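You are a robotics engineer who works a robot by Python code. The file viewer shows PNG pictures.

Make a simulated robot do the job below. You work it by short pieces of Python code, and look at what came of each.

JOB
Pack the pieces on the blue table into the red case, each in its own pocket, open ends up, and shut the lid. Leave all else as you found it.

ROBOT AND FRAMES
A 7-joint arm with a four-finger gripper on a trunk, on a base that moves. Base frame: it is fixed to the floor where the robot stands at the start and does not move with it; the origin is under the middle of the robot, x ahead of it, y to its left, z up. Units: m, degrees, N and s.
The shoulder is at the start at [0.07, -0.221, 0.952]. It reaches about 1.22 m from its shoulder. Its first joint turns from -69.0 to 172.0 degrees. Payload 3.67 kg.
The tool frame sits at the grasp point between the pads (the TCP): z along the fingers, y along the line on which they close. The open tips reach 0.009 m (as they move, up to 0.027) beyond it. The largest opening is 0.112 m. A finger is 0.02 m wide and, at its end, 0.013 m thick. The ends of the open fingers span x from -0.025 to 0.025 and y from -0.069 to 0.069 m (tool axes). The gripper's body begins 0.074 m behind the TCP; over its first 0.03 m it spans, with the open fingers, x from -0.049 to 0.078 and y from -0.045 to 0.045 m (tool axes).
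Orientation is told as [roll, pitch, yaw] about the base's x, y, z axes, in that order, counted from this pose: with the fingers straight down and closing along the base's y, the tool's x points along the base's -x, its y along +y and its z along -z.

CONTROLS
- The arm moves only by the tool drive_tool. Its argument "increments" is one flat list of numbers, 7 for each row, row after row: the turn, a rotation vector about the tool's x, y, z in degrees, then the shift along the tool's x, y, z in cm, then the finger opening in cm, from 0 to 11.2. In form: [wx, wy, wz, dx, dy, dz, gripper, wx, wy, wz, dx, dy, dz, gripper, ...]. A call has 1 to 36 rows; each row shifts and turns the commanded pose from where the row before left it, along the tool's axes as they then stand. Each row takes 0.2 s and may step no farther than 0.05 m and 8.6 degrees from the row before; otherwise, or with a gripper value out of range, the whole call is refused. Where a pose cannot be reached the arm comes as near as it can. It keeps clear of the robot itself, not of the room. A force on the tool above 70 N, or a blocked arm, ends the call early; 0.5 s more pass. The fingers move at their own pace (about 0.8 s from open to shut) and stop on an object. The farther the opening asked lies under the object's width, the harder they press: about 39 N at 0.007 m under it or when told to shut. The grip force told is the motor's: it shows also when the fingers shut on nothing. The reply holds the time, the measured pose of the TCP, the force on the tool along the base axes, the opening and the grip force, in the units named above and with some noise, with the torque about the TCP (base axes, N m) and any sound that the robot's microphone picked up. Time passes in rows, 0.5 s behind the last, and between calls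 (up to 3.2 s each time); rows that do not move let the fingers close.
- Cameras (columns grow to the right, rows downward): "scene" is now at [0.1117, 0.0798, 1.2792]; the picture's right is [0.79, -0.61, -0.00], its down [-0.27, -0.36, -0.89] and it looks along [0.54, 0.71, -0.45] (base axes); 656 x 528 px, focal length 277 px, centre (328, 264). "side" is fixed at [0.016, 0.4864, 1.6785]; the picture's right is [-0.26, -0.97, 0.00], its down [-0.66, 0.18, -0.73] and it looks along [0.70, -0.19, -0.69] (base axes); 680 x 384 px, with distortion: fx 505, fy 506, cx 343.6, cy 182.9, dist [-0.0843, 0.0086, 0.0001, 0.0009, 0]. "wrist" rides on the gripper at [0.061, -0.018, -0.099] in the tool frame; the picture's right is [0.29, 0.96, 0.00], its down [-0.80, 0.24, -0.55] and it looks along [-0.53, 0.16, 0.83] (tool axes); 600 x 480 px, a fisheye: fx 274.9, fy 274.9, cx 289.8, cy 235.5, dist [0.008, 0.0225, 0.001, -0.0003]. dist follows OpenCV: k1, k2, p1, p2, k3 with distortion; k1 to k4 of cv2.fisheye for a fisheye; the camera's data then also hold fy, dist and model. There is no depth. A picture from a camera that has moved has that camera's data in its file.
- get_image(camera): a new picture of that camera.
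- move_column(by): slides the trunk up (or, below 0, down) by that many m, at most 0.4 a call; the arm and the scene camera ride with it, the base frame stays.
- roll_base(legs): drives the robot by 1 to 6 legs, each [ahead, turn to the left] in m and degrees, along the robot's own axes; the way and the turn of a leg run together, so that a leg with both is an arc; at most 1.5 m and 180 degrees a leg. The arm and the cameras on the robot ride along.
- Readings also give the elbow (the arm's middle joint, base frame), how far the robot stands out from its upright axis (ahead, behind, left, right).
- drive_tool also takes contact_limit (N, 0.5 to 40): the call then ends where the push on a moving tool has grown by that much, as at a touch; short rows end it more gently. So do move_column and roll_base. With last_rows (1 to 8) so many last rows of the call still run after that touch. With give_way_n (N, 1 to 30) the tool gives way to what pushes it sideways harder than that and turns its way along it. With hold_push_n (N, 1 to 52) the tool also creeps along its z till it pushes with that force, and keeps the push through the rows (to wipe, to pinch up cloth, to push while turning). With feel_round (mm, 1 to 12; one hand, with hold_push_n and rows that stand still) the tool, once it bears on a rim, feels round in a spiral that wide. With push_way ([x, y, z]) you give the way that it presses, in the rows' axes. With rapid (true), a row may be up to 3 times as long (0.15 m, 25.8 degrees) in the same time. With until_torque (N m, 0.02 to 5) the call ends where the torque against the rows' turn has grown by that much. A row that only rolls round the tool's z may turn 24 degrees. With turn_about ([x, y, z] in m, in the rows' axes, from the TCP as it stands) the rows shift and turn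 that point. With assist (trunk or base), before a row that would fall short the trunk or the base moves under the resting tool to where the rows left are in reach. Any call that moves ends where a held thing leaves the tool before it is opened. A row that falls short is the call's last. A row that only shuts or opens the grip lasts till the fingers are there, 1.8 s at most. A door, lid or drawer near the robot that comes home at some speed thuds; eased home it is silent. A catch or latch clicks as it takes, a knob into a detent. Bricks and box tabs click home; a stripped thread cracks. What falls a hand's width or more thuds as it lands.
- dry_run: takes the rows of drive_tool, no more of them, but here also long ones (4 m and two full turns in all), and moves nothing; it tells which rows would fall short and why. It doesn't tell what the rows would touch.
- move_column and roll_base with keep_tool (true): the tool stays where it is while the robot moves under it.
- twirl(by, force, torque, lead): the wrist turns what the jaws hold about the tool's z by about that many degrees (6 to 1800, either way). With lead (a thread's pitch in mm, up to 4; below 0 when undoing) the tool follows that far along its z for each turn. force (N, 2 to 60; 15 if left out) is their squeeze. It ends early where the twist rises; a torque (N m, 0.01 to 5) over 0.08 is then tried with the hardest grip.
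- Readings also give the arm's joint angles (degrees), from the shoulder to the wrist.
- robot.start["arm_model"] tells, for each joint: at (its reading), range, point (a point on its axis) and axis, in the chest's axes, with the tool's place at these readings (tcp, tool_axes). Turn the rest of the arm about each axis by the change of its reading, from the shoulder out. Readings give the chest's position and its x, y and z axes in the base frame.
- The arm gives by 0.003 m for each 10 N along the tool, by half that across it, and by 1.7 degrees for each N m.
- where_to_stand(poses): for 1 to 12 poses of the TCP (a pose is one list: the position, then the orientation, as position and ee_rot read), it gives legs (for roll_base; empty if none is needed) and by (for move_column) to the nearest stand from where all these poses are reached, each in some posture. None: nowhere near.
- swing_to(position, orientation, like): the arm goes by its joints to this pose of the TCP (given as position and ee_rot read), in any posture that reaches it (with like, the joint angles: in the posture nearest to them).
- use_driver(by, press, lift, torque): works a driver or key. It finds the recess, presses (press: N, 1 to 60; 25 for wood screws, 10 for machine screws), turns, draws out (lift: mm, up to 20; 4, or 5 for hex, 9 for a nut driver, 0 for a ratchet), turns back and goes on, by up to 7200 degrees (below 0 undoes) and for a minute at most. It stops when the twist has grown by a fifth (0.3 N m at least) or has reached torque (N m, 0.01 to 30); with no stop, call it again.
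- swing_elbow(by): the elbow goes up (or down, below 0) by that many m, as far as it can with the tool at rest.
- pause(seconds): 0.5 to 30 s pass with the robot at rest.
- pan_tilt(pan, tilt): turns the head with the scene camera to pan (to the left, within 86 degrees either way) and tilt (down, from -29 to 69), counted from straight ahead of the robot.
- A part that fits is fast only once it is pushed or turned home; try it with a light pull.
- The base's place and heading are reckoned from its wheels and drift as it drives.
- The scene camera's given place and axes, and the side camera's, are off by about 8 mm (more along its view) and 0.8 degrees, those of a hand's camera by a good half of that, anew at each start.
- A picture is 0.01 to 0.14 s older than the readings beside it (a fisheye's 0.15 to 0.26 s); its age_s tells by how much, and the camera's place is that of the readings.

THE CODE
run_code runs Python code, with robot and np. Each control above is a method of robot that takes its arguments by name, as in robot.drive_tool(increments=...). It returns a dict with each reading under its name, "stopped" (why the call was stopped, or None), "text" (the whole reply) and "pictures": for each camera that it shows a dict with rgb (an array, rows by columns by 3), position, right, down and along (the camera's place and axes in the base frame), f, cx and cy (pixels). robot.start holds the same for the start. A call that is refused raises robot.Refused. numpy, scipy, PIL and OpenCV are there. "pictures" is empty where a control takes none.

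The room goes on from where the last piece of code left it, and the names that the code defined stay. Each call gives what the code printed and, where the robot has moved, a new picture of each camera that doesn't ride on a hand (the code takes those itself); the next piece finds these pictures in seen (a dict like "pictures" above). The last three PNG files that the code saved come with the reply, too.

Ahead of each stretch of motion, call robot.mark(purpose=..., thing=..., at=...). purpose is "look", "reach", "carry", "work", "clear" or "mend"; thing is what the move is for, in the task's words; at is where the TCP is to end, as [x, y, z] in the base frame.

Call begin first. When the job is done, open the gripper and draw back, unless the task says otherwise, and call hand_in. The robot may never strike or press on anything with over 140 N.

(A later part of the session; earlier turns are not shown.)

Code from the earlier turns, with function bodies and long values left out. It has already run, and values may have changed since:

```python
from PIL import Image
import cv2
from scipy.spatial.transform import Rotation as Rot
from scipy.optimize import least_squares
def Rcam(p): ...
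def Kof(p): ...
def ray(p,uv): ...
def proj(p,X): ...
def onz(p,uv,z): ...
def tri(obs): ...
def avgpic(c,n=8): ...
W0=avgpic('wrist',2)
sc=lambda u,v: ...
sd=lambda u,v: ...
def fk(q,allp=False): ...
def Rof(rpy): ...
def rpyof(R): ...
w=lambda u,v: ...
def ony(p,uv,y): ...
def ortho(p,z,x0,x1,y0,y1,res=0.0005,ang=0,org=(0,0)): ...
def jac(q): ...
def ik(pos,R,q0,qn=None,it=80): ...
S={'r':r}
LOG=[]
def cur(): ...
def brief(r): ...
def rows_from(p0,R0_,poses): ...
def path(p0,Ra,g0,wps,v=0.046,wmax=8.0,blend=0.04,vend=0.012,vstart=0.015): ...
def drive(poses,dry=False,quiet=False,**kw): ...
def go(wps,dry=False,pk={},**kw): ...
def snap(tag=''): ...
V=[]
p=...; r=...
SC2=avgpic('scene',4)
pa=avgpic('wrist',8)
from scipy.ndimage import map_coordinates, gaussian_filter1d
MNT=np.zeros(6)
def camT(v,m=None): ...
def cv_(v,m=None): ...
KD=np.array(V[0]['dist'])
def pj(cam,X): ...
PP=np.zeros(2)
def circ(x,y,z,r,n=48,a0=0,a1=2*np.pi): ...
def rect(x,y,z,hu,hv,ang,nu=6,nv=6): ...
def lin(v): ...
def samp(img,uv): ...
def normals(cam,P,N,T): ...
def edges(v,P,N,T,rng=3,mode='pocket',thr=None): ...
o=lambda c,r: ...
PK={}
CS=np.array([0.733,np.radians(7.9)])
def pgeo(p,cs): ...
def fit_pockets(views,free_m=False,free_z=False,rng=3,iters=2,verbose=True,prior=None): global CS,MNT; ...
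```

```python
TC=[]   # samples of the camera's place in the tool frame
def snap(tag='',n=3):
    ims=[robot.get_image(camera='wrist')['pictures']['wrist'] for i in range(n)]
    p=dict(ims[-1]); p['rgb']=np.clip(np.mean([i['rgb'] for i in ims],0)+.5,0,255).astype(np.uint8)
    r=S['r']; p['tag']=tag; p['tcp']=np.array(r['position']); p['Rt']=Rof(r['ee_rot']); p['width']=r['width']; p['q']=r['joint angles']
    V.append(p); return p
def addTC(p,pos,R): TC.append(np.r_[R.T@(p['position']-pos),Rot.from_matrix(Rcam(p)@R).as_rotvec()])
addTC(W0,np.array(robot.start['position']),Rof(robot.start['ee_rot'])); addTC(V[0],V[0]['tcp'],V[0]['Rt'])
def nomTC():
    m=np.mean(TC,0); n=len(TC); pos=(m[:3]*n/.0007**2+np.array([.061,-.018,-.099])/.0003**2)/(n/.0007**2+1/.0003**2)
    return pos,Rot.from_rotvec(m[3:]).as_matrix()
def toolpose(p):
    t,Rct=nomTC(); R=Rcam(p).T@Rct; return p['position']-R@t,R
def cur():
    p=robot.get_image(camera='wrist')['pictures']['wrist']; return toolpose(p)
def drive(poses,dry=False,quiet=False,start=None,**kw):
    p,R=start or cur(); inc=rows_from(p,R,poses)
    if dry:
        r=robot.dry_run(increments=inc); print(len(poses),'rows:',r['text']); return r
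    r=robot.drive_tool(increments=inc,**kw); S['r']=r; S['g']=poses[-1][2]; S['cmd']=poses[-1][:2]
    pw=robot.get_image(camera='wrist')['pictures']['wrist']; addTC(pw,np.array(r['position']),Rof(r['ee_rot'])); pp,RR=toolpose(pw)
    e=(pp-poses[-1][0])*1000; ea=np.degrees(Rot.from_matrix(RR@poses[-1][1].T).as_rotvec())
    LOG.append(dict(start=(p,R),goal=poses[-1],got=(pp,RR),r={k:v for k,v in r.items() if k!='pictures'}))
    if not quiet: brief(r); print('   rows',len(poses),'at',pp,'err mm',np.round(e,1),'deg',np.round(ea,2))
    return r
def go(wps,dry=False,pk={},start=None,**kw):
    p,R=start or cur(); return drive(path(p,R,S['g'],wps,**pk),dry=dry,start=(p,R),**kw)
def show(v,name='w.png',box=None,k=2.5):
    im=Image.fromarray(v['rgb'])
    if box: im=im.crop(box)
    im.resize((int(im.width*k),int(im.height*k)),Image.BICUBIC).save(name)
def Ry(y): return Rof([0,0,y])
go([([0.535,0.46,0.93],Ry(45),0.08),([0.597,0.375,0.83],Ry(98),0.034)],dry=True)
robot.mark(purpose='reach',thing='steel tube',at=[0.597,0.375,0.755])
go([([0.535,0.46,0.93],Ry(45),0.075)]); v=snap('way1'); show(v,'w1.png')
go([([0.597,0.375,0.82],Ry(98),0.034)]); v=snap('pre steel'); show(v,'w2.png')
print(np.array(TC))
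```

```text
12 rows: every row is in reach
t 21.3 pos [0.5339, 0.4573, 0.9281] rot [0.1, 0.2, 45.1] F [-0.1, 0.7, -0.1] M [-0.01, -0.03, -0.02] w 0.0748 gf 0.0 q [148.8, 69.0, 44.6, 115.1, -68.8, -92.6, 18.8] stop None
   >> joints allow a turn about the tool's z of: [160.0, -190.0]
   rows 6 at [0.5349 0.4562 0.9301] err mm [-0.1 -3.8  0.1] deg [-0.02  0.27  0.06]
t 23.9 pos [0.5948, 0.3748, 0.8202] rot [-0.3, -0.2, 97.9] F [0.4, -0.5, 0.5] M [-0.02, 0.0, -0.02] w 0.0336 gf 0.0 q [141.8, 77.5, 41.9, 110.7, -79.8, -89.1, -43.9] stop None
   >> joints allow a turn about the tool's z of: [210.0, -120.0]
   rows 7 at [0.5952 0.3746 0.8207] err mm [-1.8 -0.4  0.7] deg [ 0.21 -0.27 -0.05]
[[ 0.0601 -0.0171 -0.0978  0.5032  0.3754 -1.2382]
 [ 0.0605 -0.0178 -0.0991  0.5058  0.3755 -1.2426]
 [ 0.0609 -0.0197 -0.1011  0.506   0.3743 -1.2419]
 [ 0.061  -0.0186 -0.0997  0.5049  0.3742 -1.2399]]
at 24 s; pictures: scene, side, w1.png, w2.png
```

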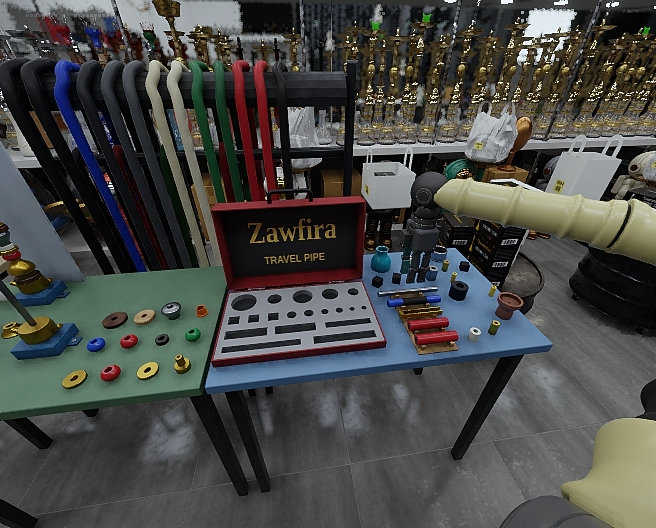

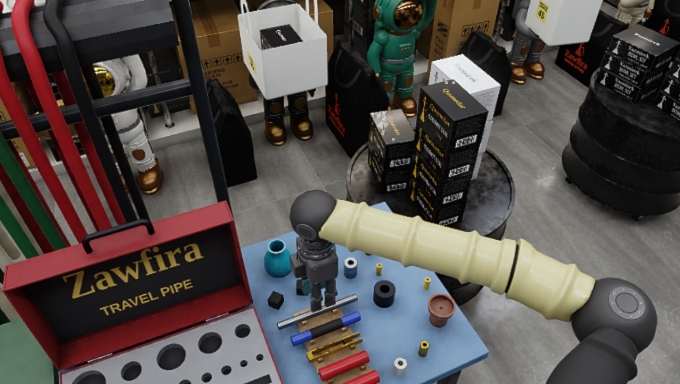

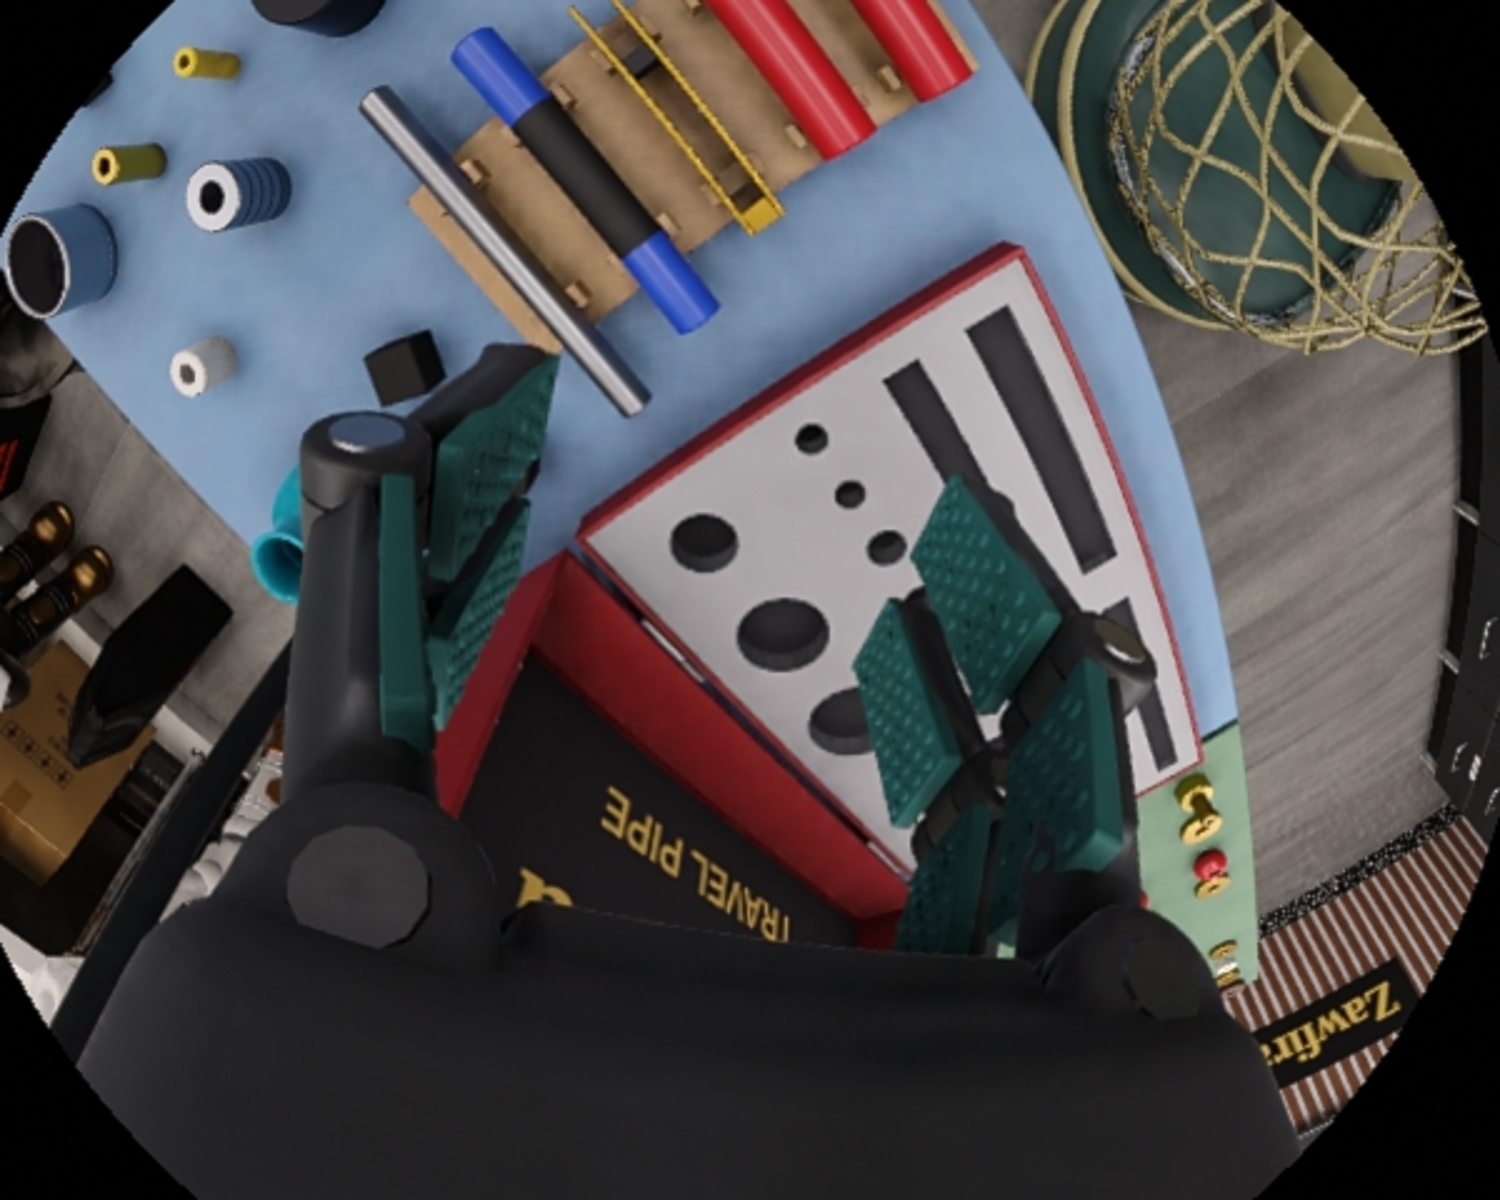

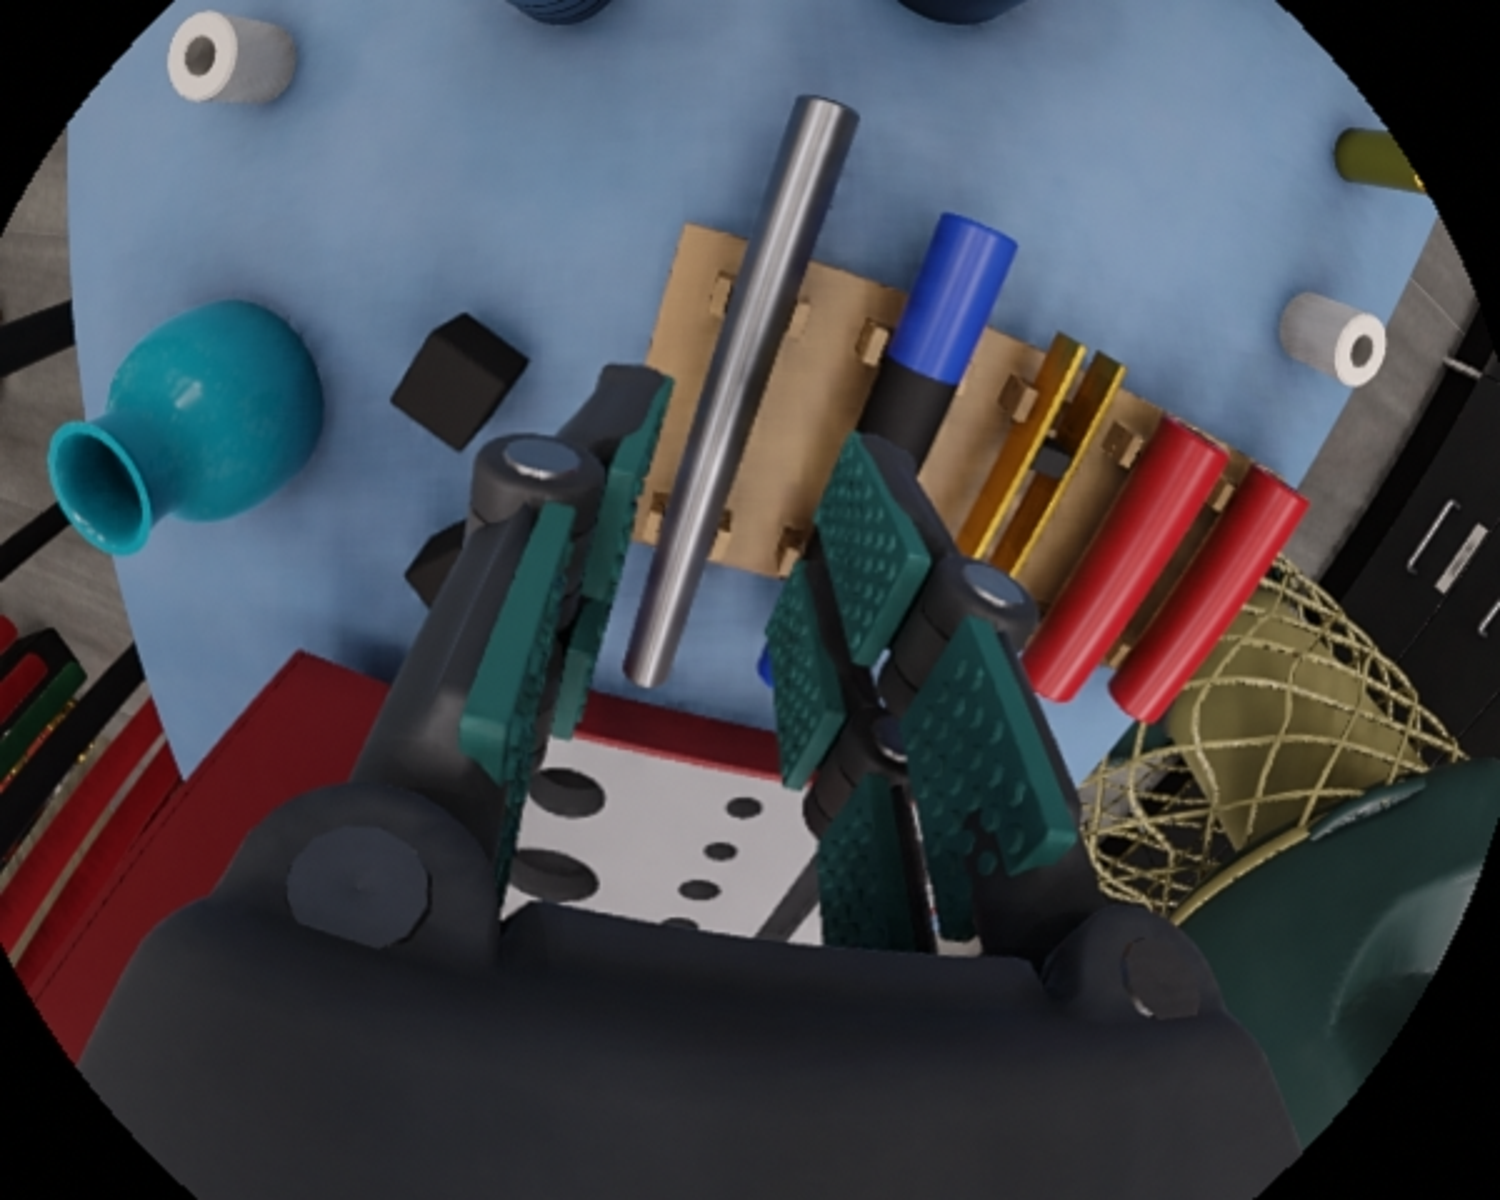

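```python
v=snap('pre steel rest',4); print(v['position'],V[2]['position'],v['along'],V[2]['along'],toolpose(v)[0],rpyof(toolpose(v)[1]),v['age_s'])
print(S['r']['text'])
g=lambda a:cv2.cvtColor(a['rgb'],cv2.COLOR_RGB2GRAY).astype(np.float32)
print(cv2.phaseCorrelate(g(v)[20:160,150:450],g(V[2])[20:160,150:450]))
def overlay(v,Ps,name,box=None,k=2.5,col=(255,0,255)):
    im=Image.fromarray(v['rgb']); box=box or (0,0,600,480); im=im.crop(box); im=np.array(im.resize((int(im.width*k),int(im.height*k)),Image.BICUBIC))
    for P in Ps:
        uv=pj(camT(v),P) if P.shape[1]==3 else P
        for a,b in uv: cv2.circle(im,(int(round(((a-box[0]+.5)*k-.5)*16)),int(round(((b-box[1]+.5)*k-.5)*16))),18,col,-1,cv2.LINE_AA,4)
    Image.fromarray(im).save(name)
overlay(V[1],[pgeo(PK[k],CS)[0] for k in PK],'w1.png',(220,80,520,340),4)
overlay(V[3],[pgeo(PK[k],CS)[0] for k in PK],'w2.png',(180,260,400,400),5)
```

```text
[0.6211 0.3165 0.9198] [0.6211 0.3165 0.9198] [-0.2278  0.5069 -0.8313] [-0.2278  0.5069 -0.8313] [0.5952 0.3746 0.8207] [-0.2936 -0.1752 97.9489] 0.192
time: 23.9
position: [0.5948, 0.3748, 0.8202]
ee_rot: [-0.3, -0.2, 97.9]
contact_force: [0.4, -0.5, 0.5]
moment: [-0.02, 0.0, -0.02]
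width: 0.0336
gripper_force: 0.0
joint angles: [141.8, 77.5, 41.9, 110.7, -79.8, -89.1, -43.9]
elbow: [0.2801, 0.0067, 1.0424]
joints allow a turn about the tool's z of: [210.0, -120.0]
trunk travel left (down, up): [-0.4, 0.44]
robot x, y, heading: [-0.1831, 0.5827, 25.6]
stands out: [0.668, 0.28, 0.3, 0.812]
chest position: [-0.186, 0.586, 0.9501]
chest axes: [[0.9037, 0.4282, -0.0001], [-0.4282, 0.9037, 0.0009], [0.0005, -0.0007, 1.0]]
head pan, tilt: [-24.1, 34.0]
((-0.013158880233049786, -0.01197300384004052), 0.9909581474904661)
at 24 s; pictures: w1.png, w2.png
```

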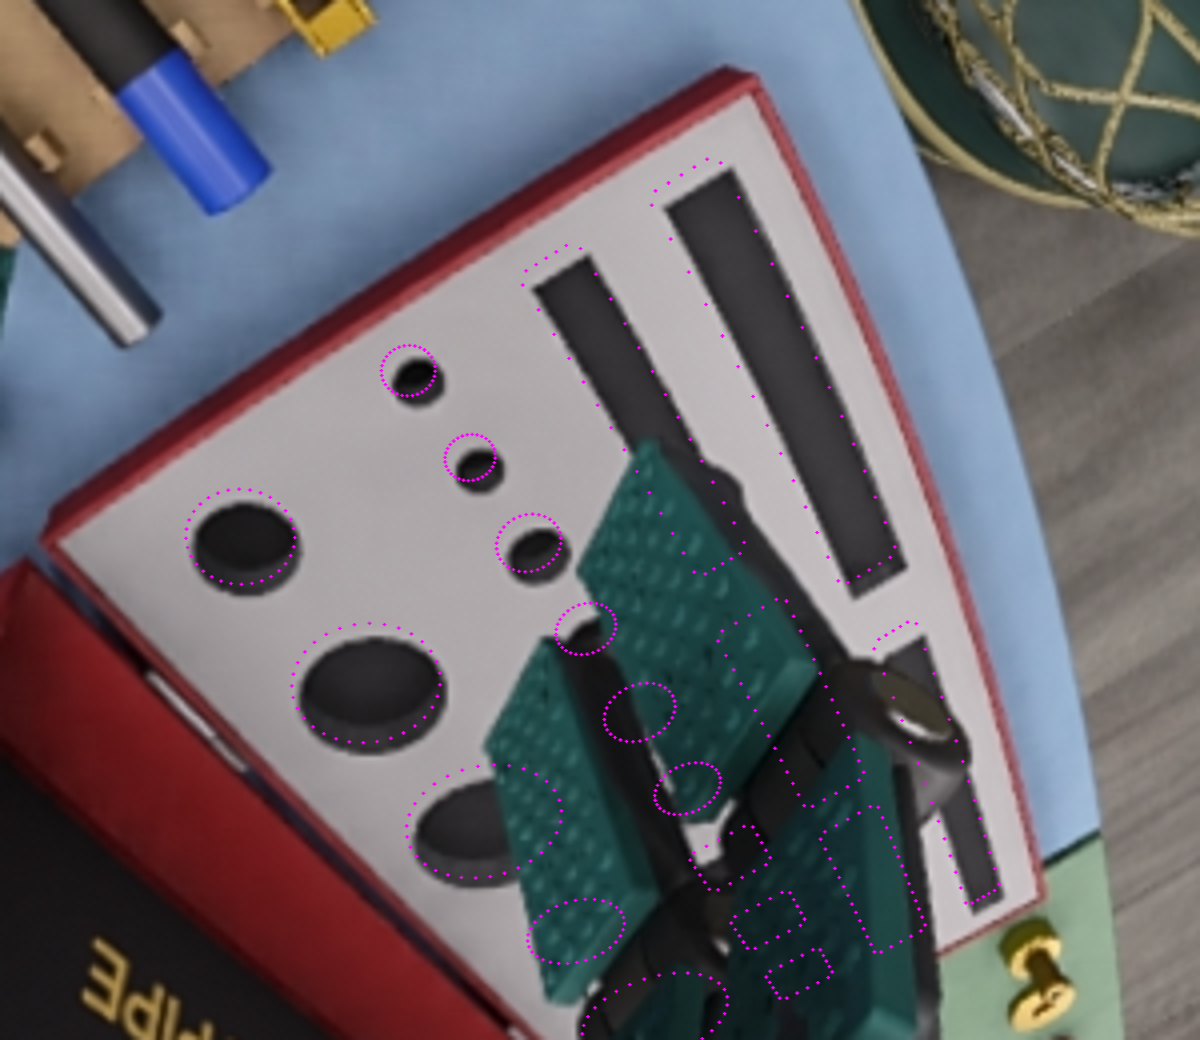

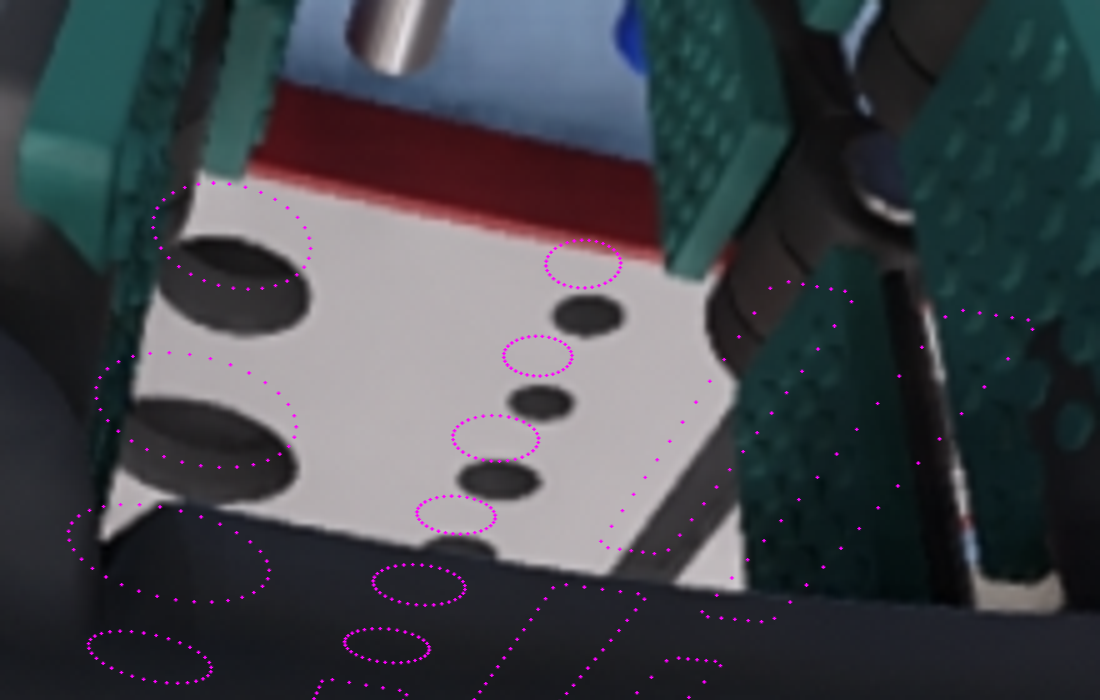

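```python
V[2]=V.pop(3)
def corner(k,su,sv):
    p=PK[k];u=np.array([np.cos(CS[1]),np.sin(CS[1])]);w_=np.array([-u[1],u[0]]); return np.r_[p[:2]+su*(p[2]-.0004)*u+sv*(p[3]-.0004)*w_,CS[0]]
cen=lambda k:np.r_[PK[k][:2],CS[0]]
a1=lambda u,v:((u+.5)/4-.5+220,(v+.5)/4-.5+80); a2=lambda u,v:((u+.5)/5-.5+180,(v+.5)/5-.5+260)
M=[(cen('s6'),1,a1(418,382)),(cen('s5'),1,a1(479,470)),(cen('s4'),1,a1(538,555)),(cen('P5'),1,a1(247,548)),(cen('P4'),1,a1(373,695)),
(corner('B2',1,-1),1,a1(664,208)),(corner('B2',-1,-1),1,a1(733,168)),(corner('B2',-1,1),1,a1(908,566)),(corner('B2',1,1),1,a1(855,598)),(corner('B1',-1,1),1,a1(1003,898)),
(cen('s6'),2,a2(588,315)),(cen('s5'),2,a2(541,402)),(cen('s4'),2,a2(499,480)),(cen('P5'),2,a2(234,285))]
uv0=pj(camT(V[0]),np.array([m[0] for m in M]))
def res(x):
    X=onz(cv_(V[0],x[:6]),uv0,x[6]); o_=[pj(camT(V[m[1]],x[:6]),X[i:i+1])[0]-m[2] for i,m in enumerate(M)]
    return np.r_[np.ravel(o_),x[:3]/0.008*.4,x[3:6]/0.004*.4]
s=least_squares(res,np.r_[np.zeros(6),0.733],x_scale=1e-3); print(np.degrees(s.x[:3]),s.x[3:],np.round(s.fun,2))
old=camT(V[0]); MNT=s.x[:6].copy(); sc_=(camT(V[0])[1][2]-s.x[6])/(old[1][2]-CS[0])
for k in PK:
    X=onz(cv_(V[0]),pj(old,cen(k)[None]),s.x[6])[0]; PK[k][:2]=X[:2]; PK[k][2:]*=sc_
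CS[0]=s.x[6]
fit_pockets(V,True,True,rng=3,iters=3)
overlay(V[1],[pgeo(PK[k],CS)[0] for k in PK],'w1.png',(220,80,520,340),4)
overlay(V[2],[pgeo(PK[k],CS)[0] for k in PK],'w2.png',(180,260,400,400),5)
```

```text
[ 0.1539  0.8638 -0.0235] [ 0.0057 -0.001   0.0005  0.7441] [ 0.32  0.19  0.59  0.05  0.49  0.27  0.36  0.34  0.53  0.49 -0.17  0.15 -0.47 -0.11  0.09  0.06 -0.35  0.2   1.05 -0.18 -0.41 -0.26 -0.07 -0.32 -0.02 -0.46
  0.14 -0.15  0.13  0.75 -0.02  0.57 -0.1   0.05]
stand n=601 rms=0.12; way1 n=281 rms=0.22; pre steel rest n=179 rms=0.19
MNT deg [ 0.0935  0.8939 -0.2251] mm [  5.9673 -42.8164  66.0727] foam z 0.6673348742253146 ang 7.171157942177967
P1 [0.5474 0.8481] size mm [69.5] uv [ 67.5 325.4]
P2 [0.5601 0.7651] size mm [40.7] uv [ 69.7 241.4]
P3 [0.5703 0.6866] size mm [57.8] uv [ 70.1 162.3]
P4 [0.5805 0.6083] size mm [48.9] uv [70.4 83.3]
P5 [0.5891 0.5406] size mm [32.8] uv [70.5 15.1]
s1 [0.4965 0.7108] size mm [25.8] uv [ -0.2 195.5]
s2 [0.5022 0.6661] size mm [25.7] uv [ -0.1 150.5]
s3 [0.5076 0.6234] size mm [20.1] uv [ -0.  107.4]
s4 [0.5126 0.5846] size mm [20.2] uv [ 0.1 68.3]
s5 [0.517  0.5497] size mm [15.] uv [ 0.  33.1]
s6 [0.5211 0.5169] size mm [15.] uv [0. 0.]
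c1 [0.4776 0.8575] size mm [27.6 27.5] uv [ -0.6 343.4]
c2 [0.4839 0.808 ] size mm [28.1 28.1] uv [ -0.5 293.5]
c3 [0.4904 0.7584] size mm [28.  28.1] uv [ -0.3 243.5]
A1 [0.4334 0.8157] size mm [ 26.9 101.8] uv [-49.6 307.4]
A2 [0.4487 0.6967] size mm [ 26.9 101.9] uv [-49.4 187.5]
A3 [0.4656 0.5635] size mm [ 18.9 118.1] uv [-49.2  53.2]
B1 [0.3951 0.7705] size mm [ 17.9 181.5] uv [-93.3 267.4]
B2 [0.4197 0.575 ] size mm [ 22.9 152.1] uv [-93.3  70.4]
at 24 s; pictures: w1.png, w2.png
```

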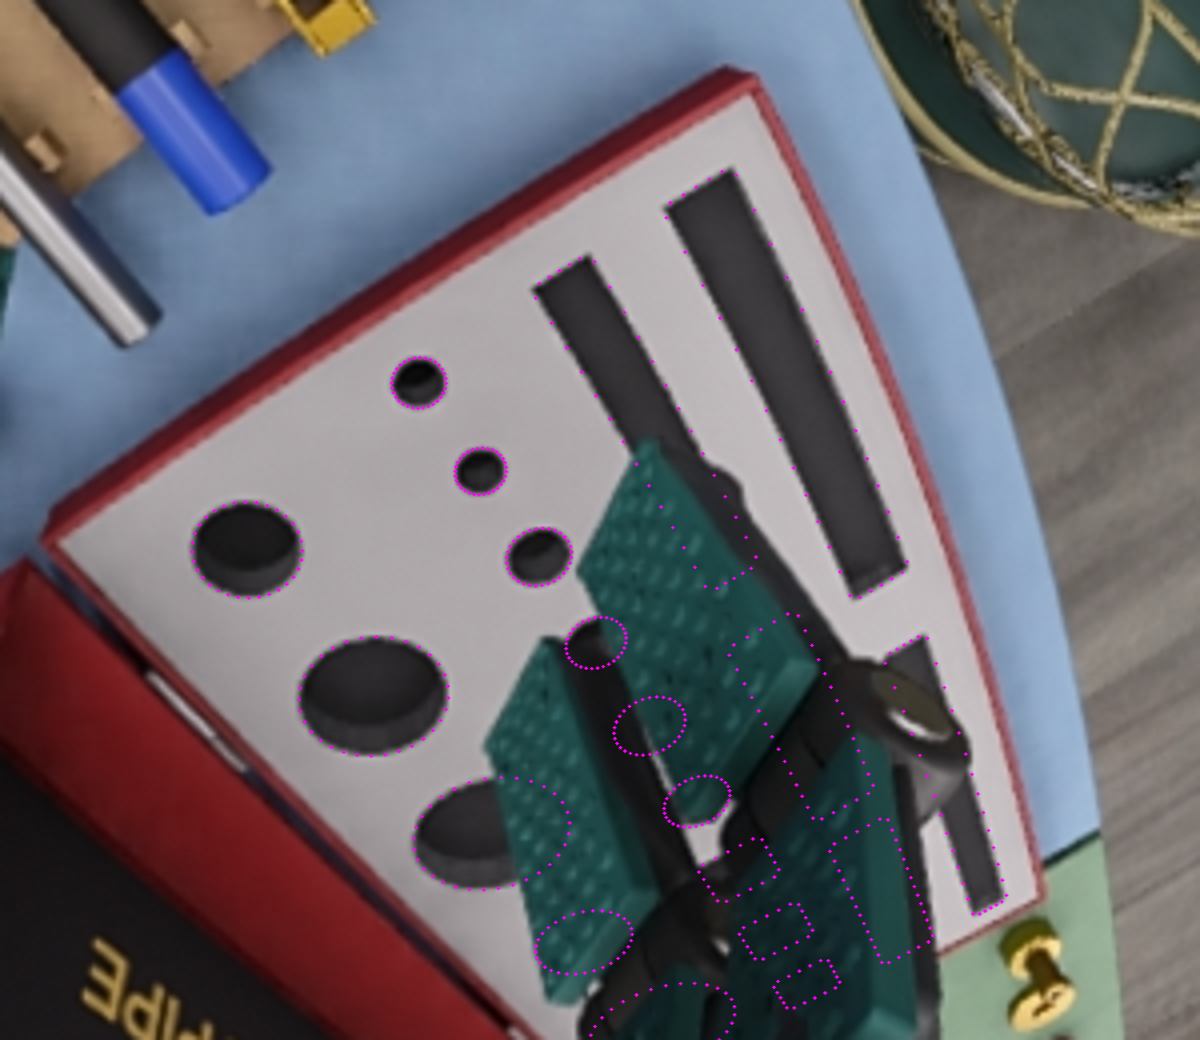

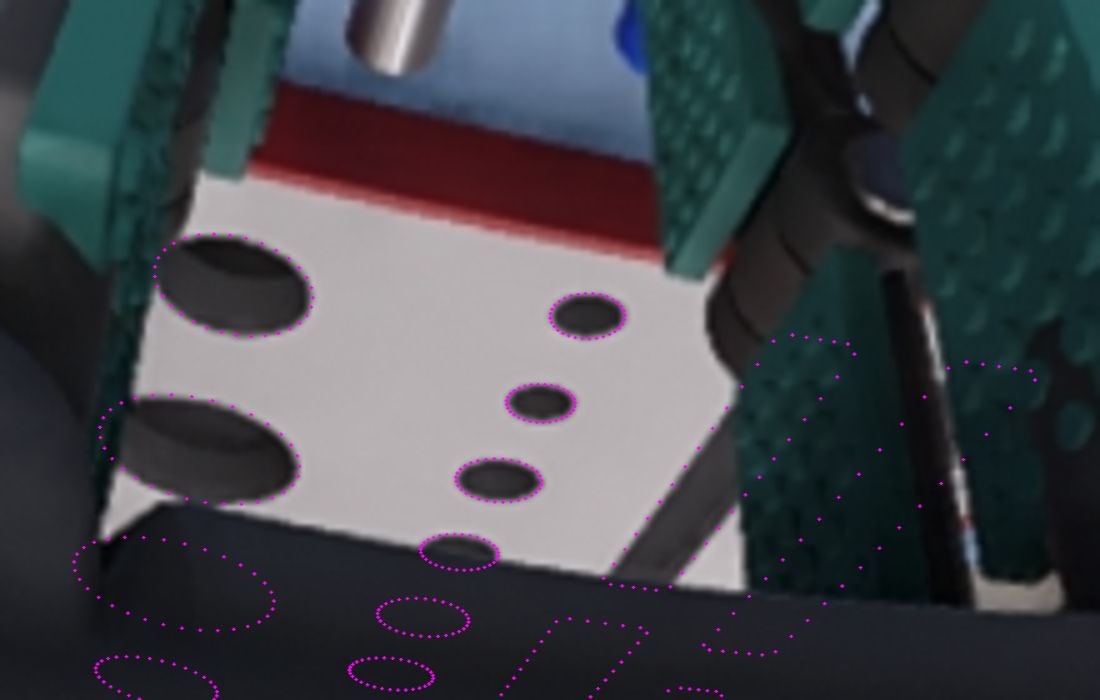

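```python
def tile(items,name,k=6,gam=0.7):
    ims=[]
    for v,box in items:
        a=(255*(v['rgb']/255.)**gam).astype(np.uint8); im=np.array(Image.fromarray(a).crop(box).resize(((box[2]-box[0])*k,(box[3]-box[1])*k),Image.BICUBIC))
        for x in range((box[0]+9)//10*10,box[2],10):
            X=int((x-box[0]+.5)*k); cv2.line(im,(X,0),(X,8),(255,255,0),1); cv2.putText(im,str(x),(X-12,20),0,.38,(255,255,0),1)
        for y in range((box[1]+9)//10*10,box[3],10):
            Y=int((y-box[1]+.5)*k); cv2.line(im,(0,Y),(8,Y),(255,255,0),1); cv2.putText(im,str(y),(10,Y+4),0,.38,(255,255,0),1)
        ims.append(im)
    Image.fromarray(np.hstack(ims)).save(name)
tile([(V[0],(90,125,190,295)),(V[0],(365,205,485,375))],'w1.png',7)
tile([(V[1],(160,125,240,305)),(V[1],(330,180,440,360))],'w2.png',7)
tile([(V[2],(200,135,290,325)),(V[2],(290,135,390,325))],'w3.png',7)
```

```text
at 24 s; pictures: w1.png, w2.png, w3.png
```

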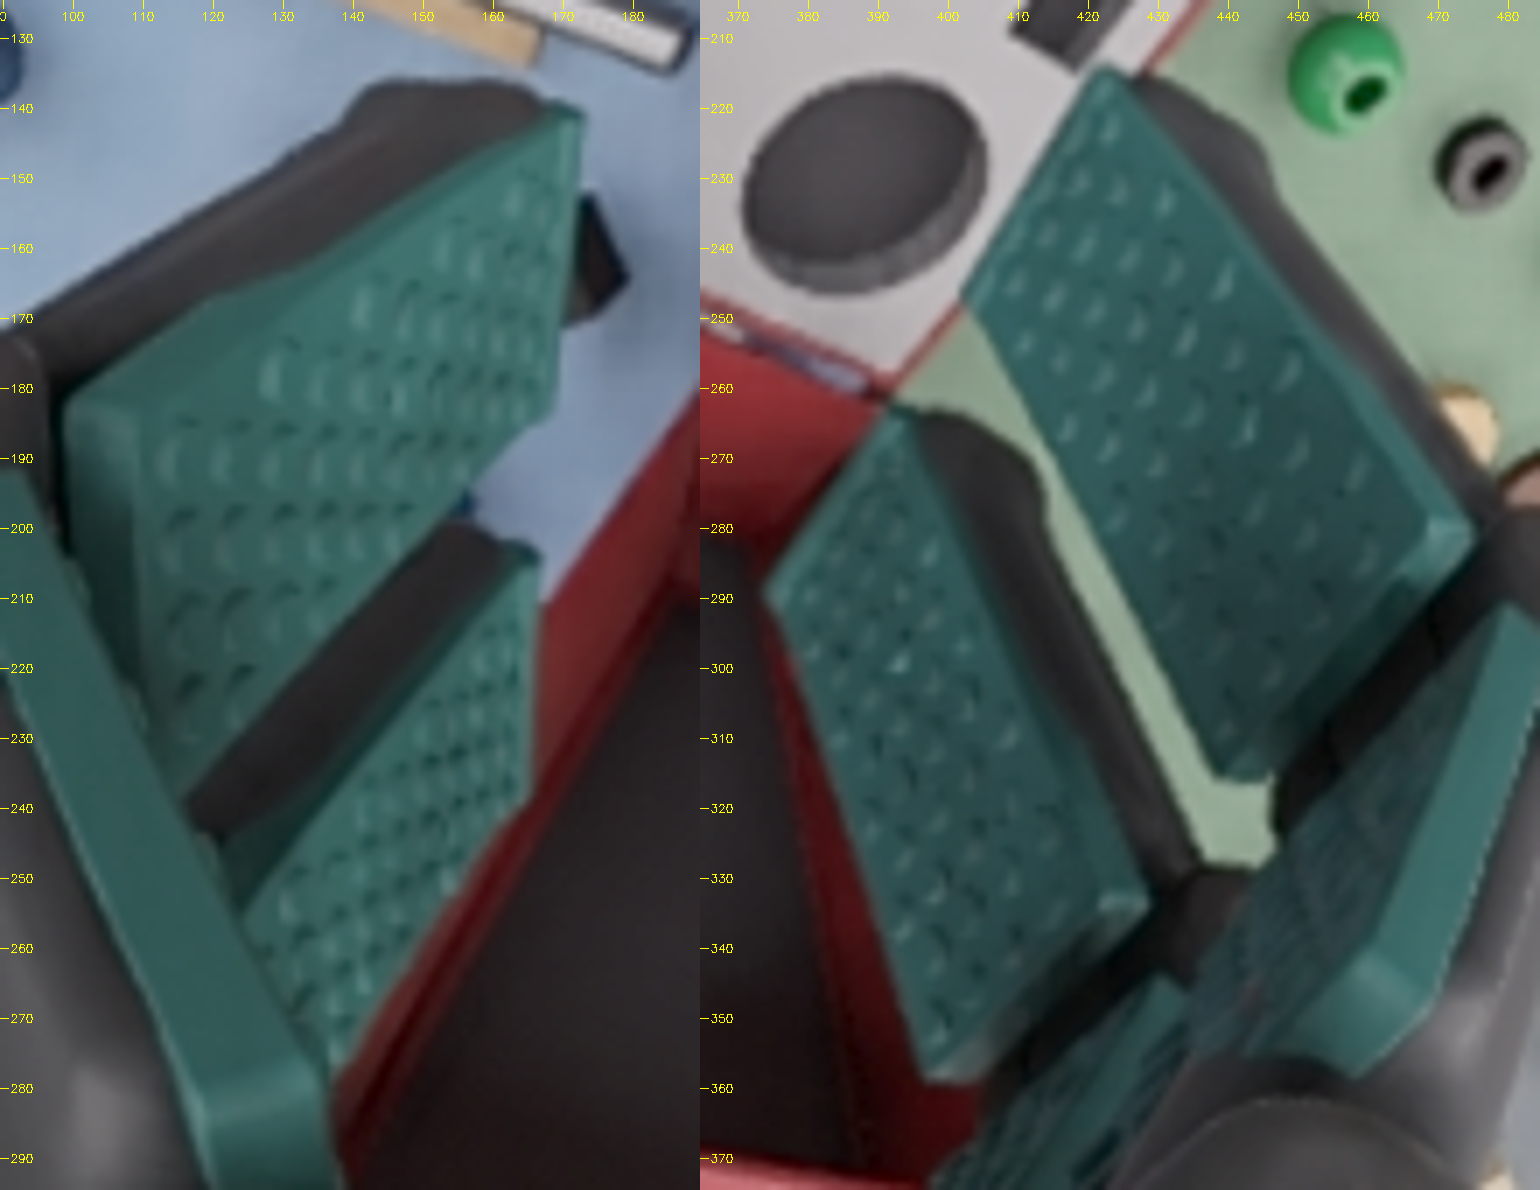

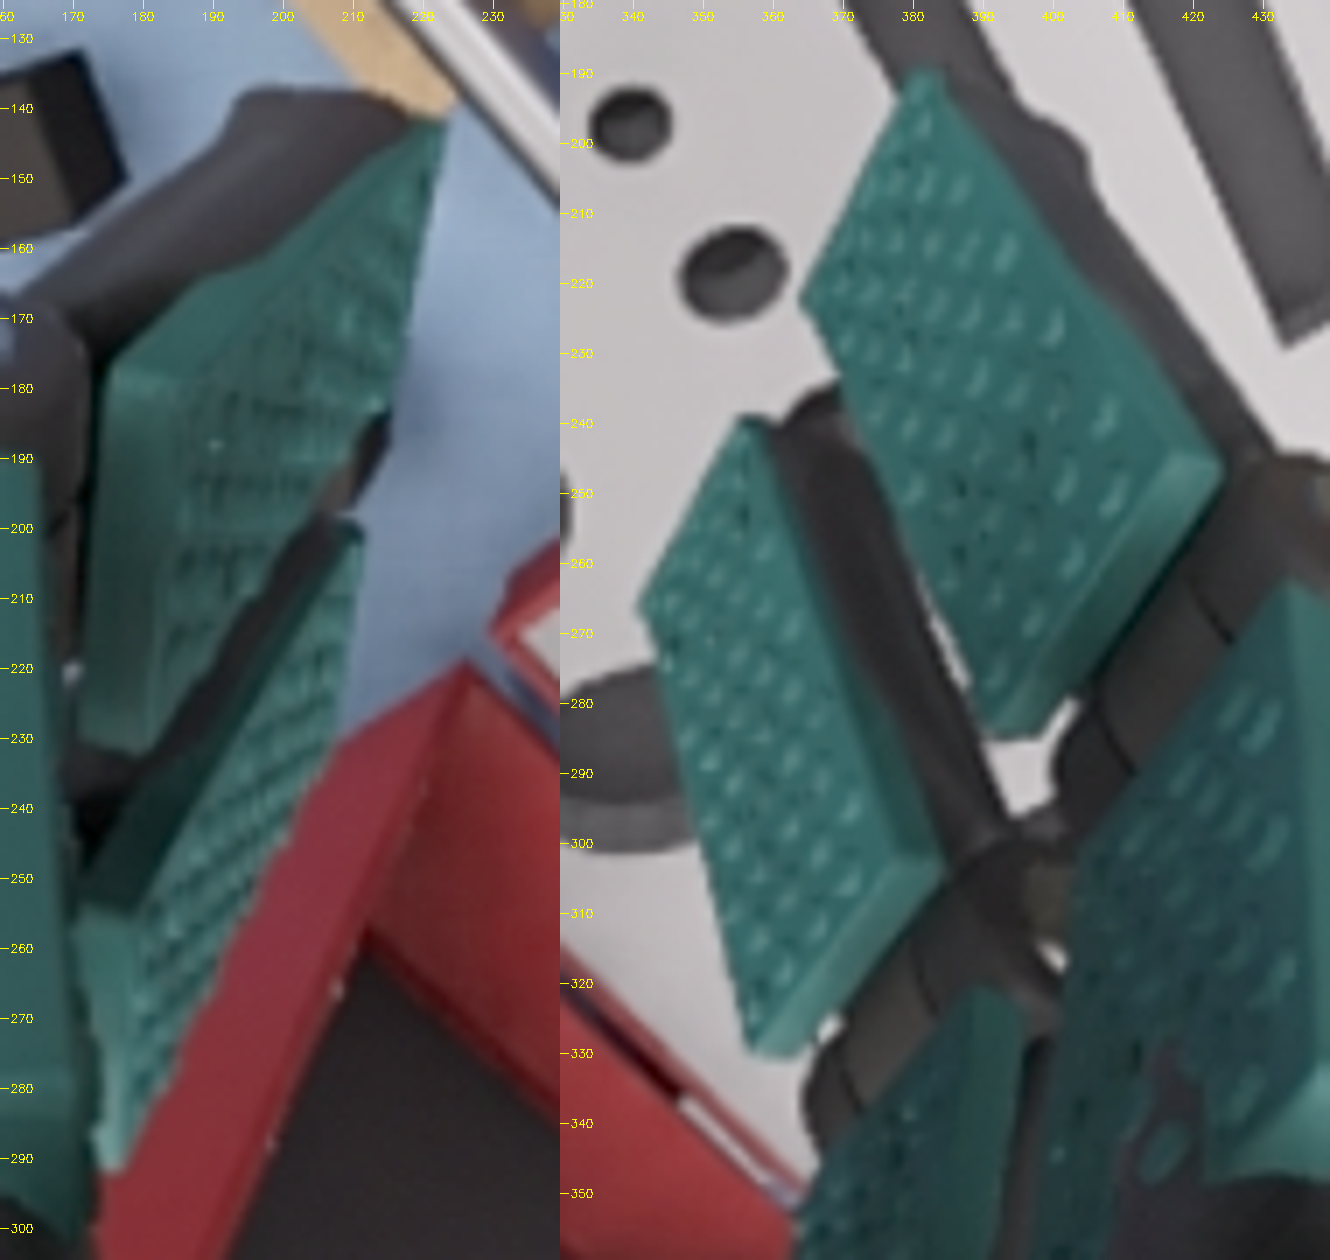

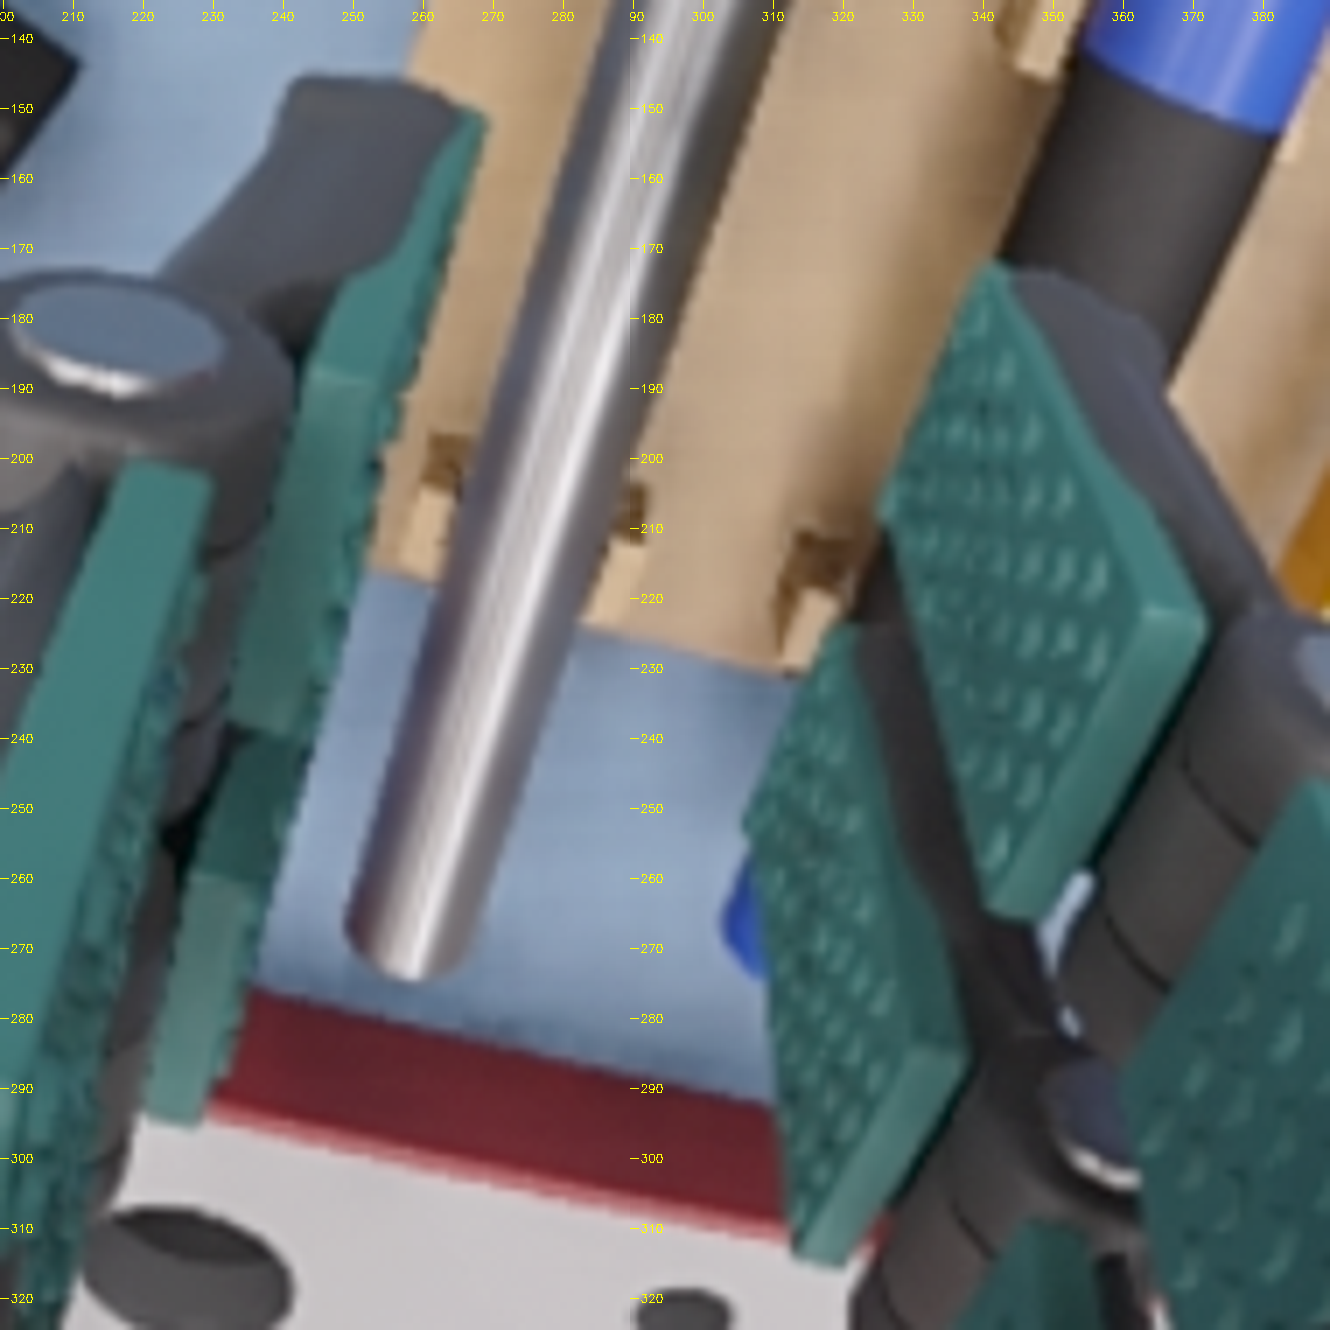

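```python
# (view, side, xindex 0..3 from +x to -x, 0 tip/1 base, u, v)
FC=[(0,-1,0,0,173,141),(0,-1,1,0,168.7,183.5),(0,-1,2,0,166.6,204.3),(0,-1,3,0,165.5,239),(0,1,0,0,421,214),(0,1,1,0,401.8,247.5),(0,1,2,0,391.5,262.5),(0,1,3,0,373.6,289),
(0,1,0,1,468.5,279.5),(0,1,1,1,437,315),(0,1,2,1,421.8,333.3),(0,1,3,1,396.5,358.5),(0,-1,0,1,109,186),
(1,-1,0,0,223.4,142),(1,-1,1,0,215,183.5),(1,-1,2,0,211.6,201),(1,1,0,0,379.5,189.8),(1,1,1,0,363.5,222.5),(1,1,2,0,355,239.3),(1,1,3,0,340.4,266.3),
(1,1,0,1,416.5,244.5),(1,1,1,1,390,284.5),(1,1,2,1,378,302.5),(1,1,3,1,356.3,329.5),(1,-1,0,1,185,179.5),(1,-1,1,1,180.5,232.5),(1,-1,2,1,178.8,256),(1,-1,3,1,177,292),
(2,-1,0,0,269.2,151.5),(2,-1,0,1,254,189),(2,-1,1,1,243,240),(2,-1,2,1,236,260.5),(2,-1,3,1,228.5,295.5),(2,1,0,0,339.8,172),(2,1,1,0,325,207),(2,1,2,0,318.5,223.5),(2,1,3,0,305.6,252.5),
(2,1,0,1,363.3,221.5),(2,1,1,1,340.3,264),(2,1,2,1,330.5,283.7),(2,1,3,1,312.5,314.3)]
FW=[0.1121,0.075,0.034]
def camtool(m):
    t,Rct=nomTC(); return Rot.from_rotvec(m[:3]).as_matrix()@Rct, t+Rct.T@m[3:]
def fres(m,f):
    a,b,L,z1,z2,d0,d1,d2,tilt=f; xs=[a,b,-b,-a]; zt=[0.009,z1,z2]; dd=[d0,d1,d2]
    X=np.array([[xs[c[2]],c[1]*(FW[c[0]]/2+dd[c[0]]+tilt*c[3]),zt[c[0]]-L*c[3]] for c in FC])
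    return np.r_[(pj(camtool(m),X)-np.array([c[4:] for c in FC])).ravel(),d0/.001,d1/.001,d2/.001,(a-.025)/.0005]
s=least_squares(lambda x:np.r_[fres(x[:6],x[6:]),x[:3]/.008*.5,x[3:6]/.004*.5],np.r_[np.zeros(6),.025,.005,.042,.02,.026,0,0,0,0],x_scale=1e-3)
print(np.degrees(s.x[:3]),s.x[3:]*1000,np.std(s.fun)); print(np.round(s.fun[:82].reshape(-1,2).T,1)); print(camtool(s.x[:6])[1],nomTC()[0])
Cv=np.linalg.inv(s.jac.T@s.jac)*np.var(s.fun); print(np.degrees(np.sqrt(np.diag(Cv))[:3]),np.sqrt(np.diag(Cv))[3:]*1000)
print('pocket fit, cam in tool',camtool(MNT)[1])
FX=s.x.copy()
```

```text
[0.4019 0.1127 0.6237] [ 0.4382 -3.8832  3.4528 24.8636  5.1877 43.9162 22.3282 27.4884  0.1056  0.3195  0.1352  1.5793] 0.4609683996094026
[[ 0.2 -0.3  0.2 -0.4  0.  -0.5 -0.1  0.2  0.2  0.3  0.3 -0.2  0.4 -0.1  0.3  0.2  0.8  0.1  0.2  0.2  0.4  0.3 -0.4 -0.1  0.8 -0.2 -0.1  0.1  0.2  0.2 -1.6
   0.1 -0.4 -0.4 -0.  -0.6  0.  -0.2  0.2 -0.5  0.2]
 [ 0.3  0.7  0.3 -0.3  0.1 -0.5  0.2  0.2 -0.3  1.2 -0.7 -0.1 -0.7  0.5 -1.6 -0.2 -0.1  0.5 -0.3  0.2 -0.1 -0.4 -0.7  0.7  0.7  0.4 -0.   0.1 -0.4  0.9 -0.6
   0.8  0.2  0.3 -0.1  0.2 -0.2 -0.6  0.1 -0.4 -0.3]]
[ 0.0622 -0.0181 -0.0942] [ 0.0608 -0.0181 -0.0992]
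[0.1227 0.0951 0.0413] [0.2006 0.2822 0.6613 0.1405 0.0591 0.2898 0.1497 0.1748 0.3038 0.2125 0.1233 0.0949]
pocket fit, cam in tool [ 0.0616 -0.0121 -0.0205]
at 24 s; pictures: none, as the robot has not moved
```

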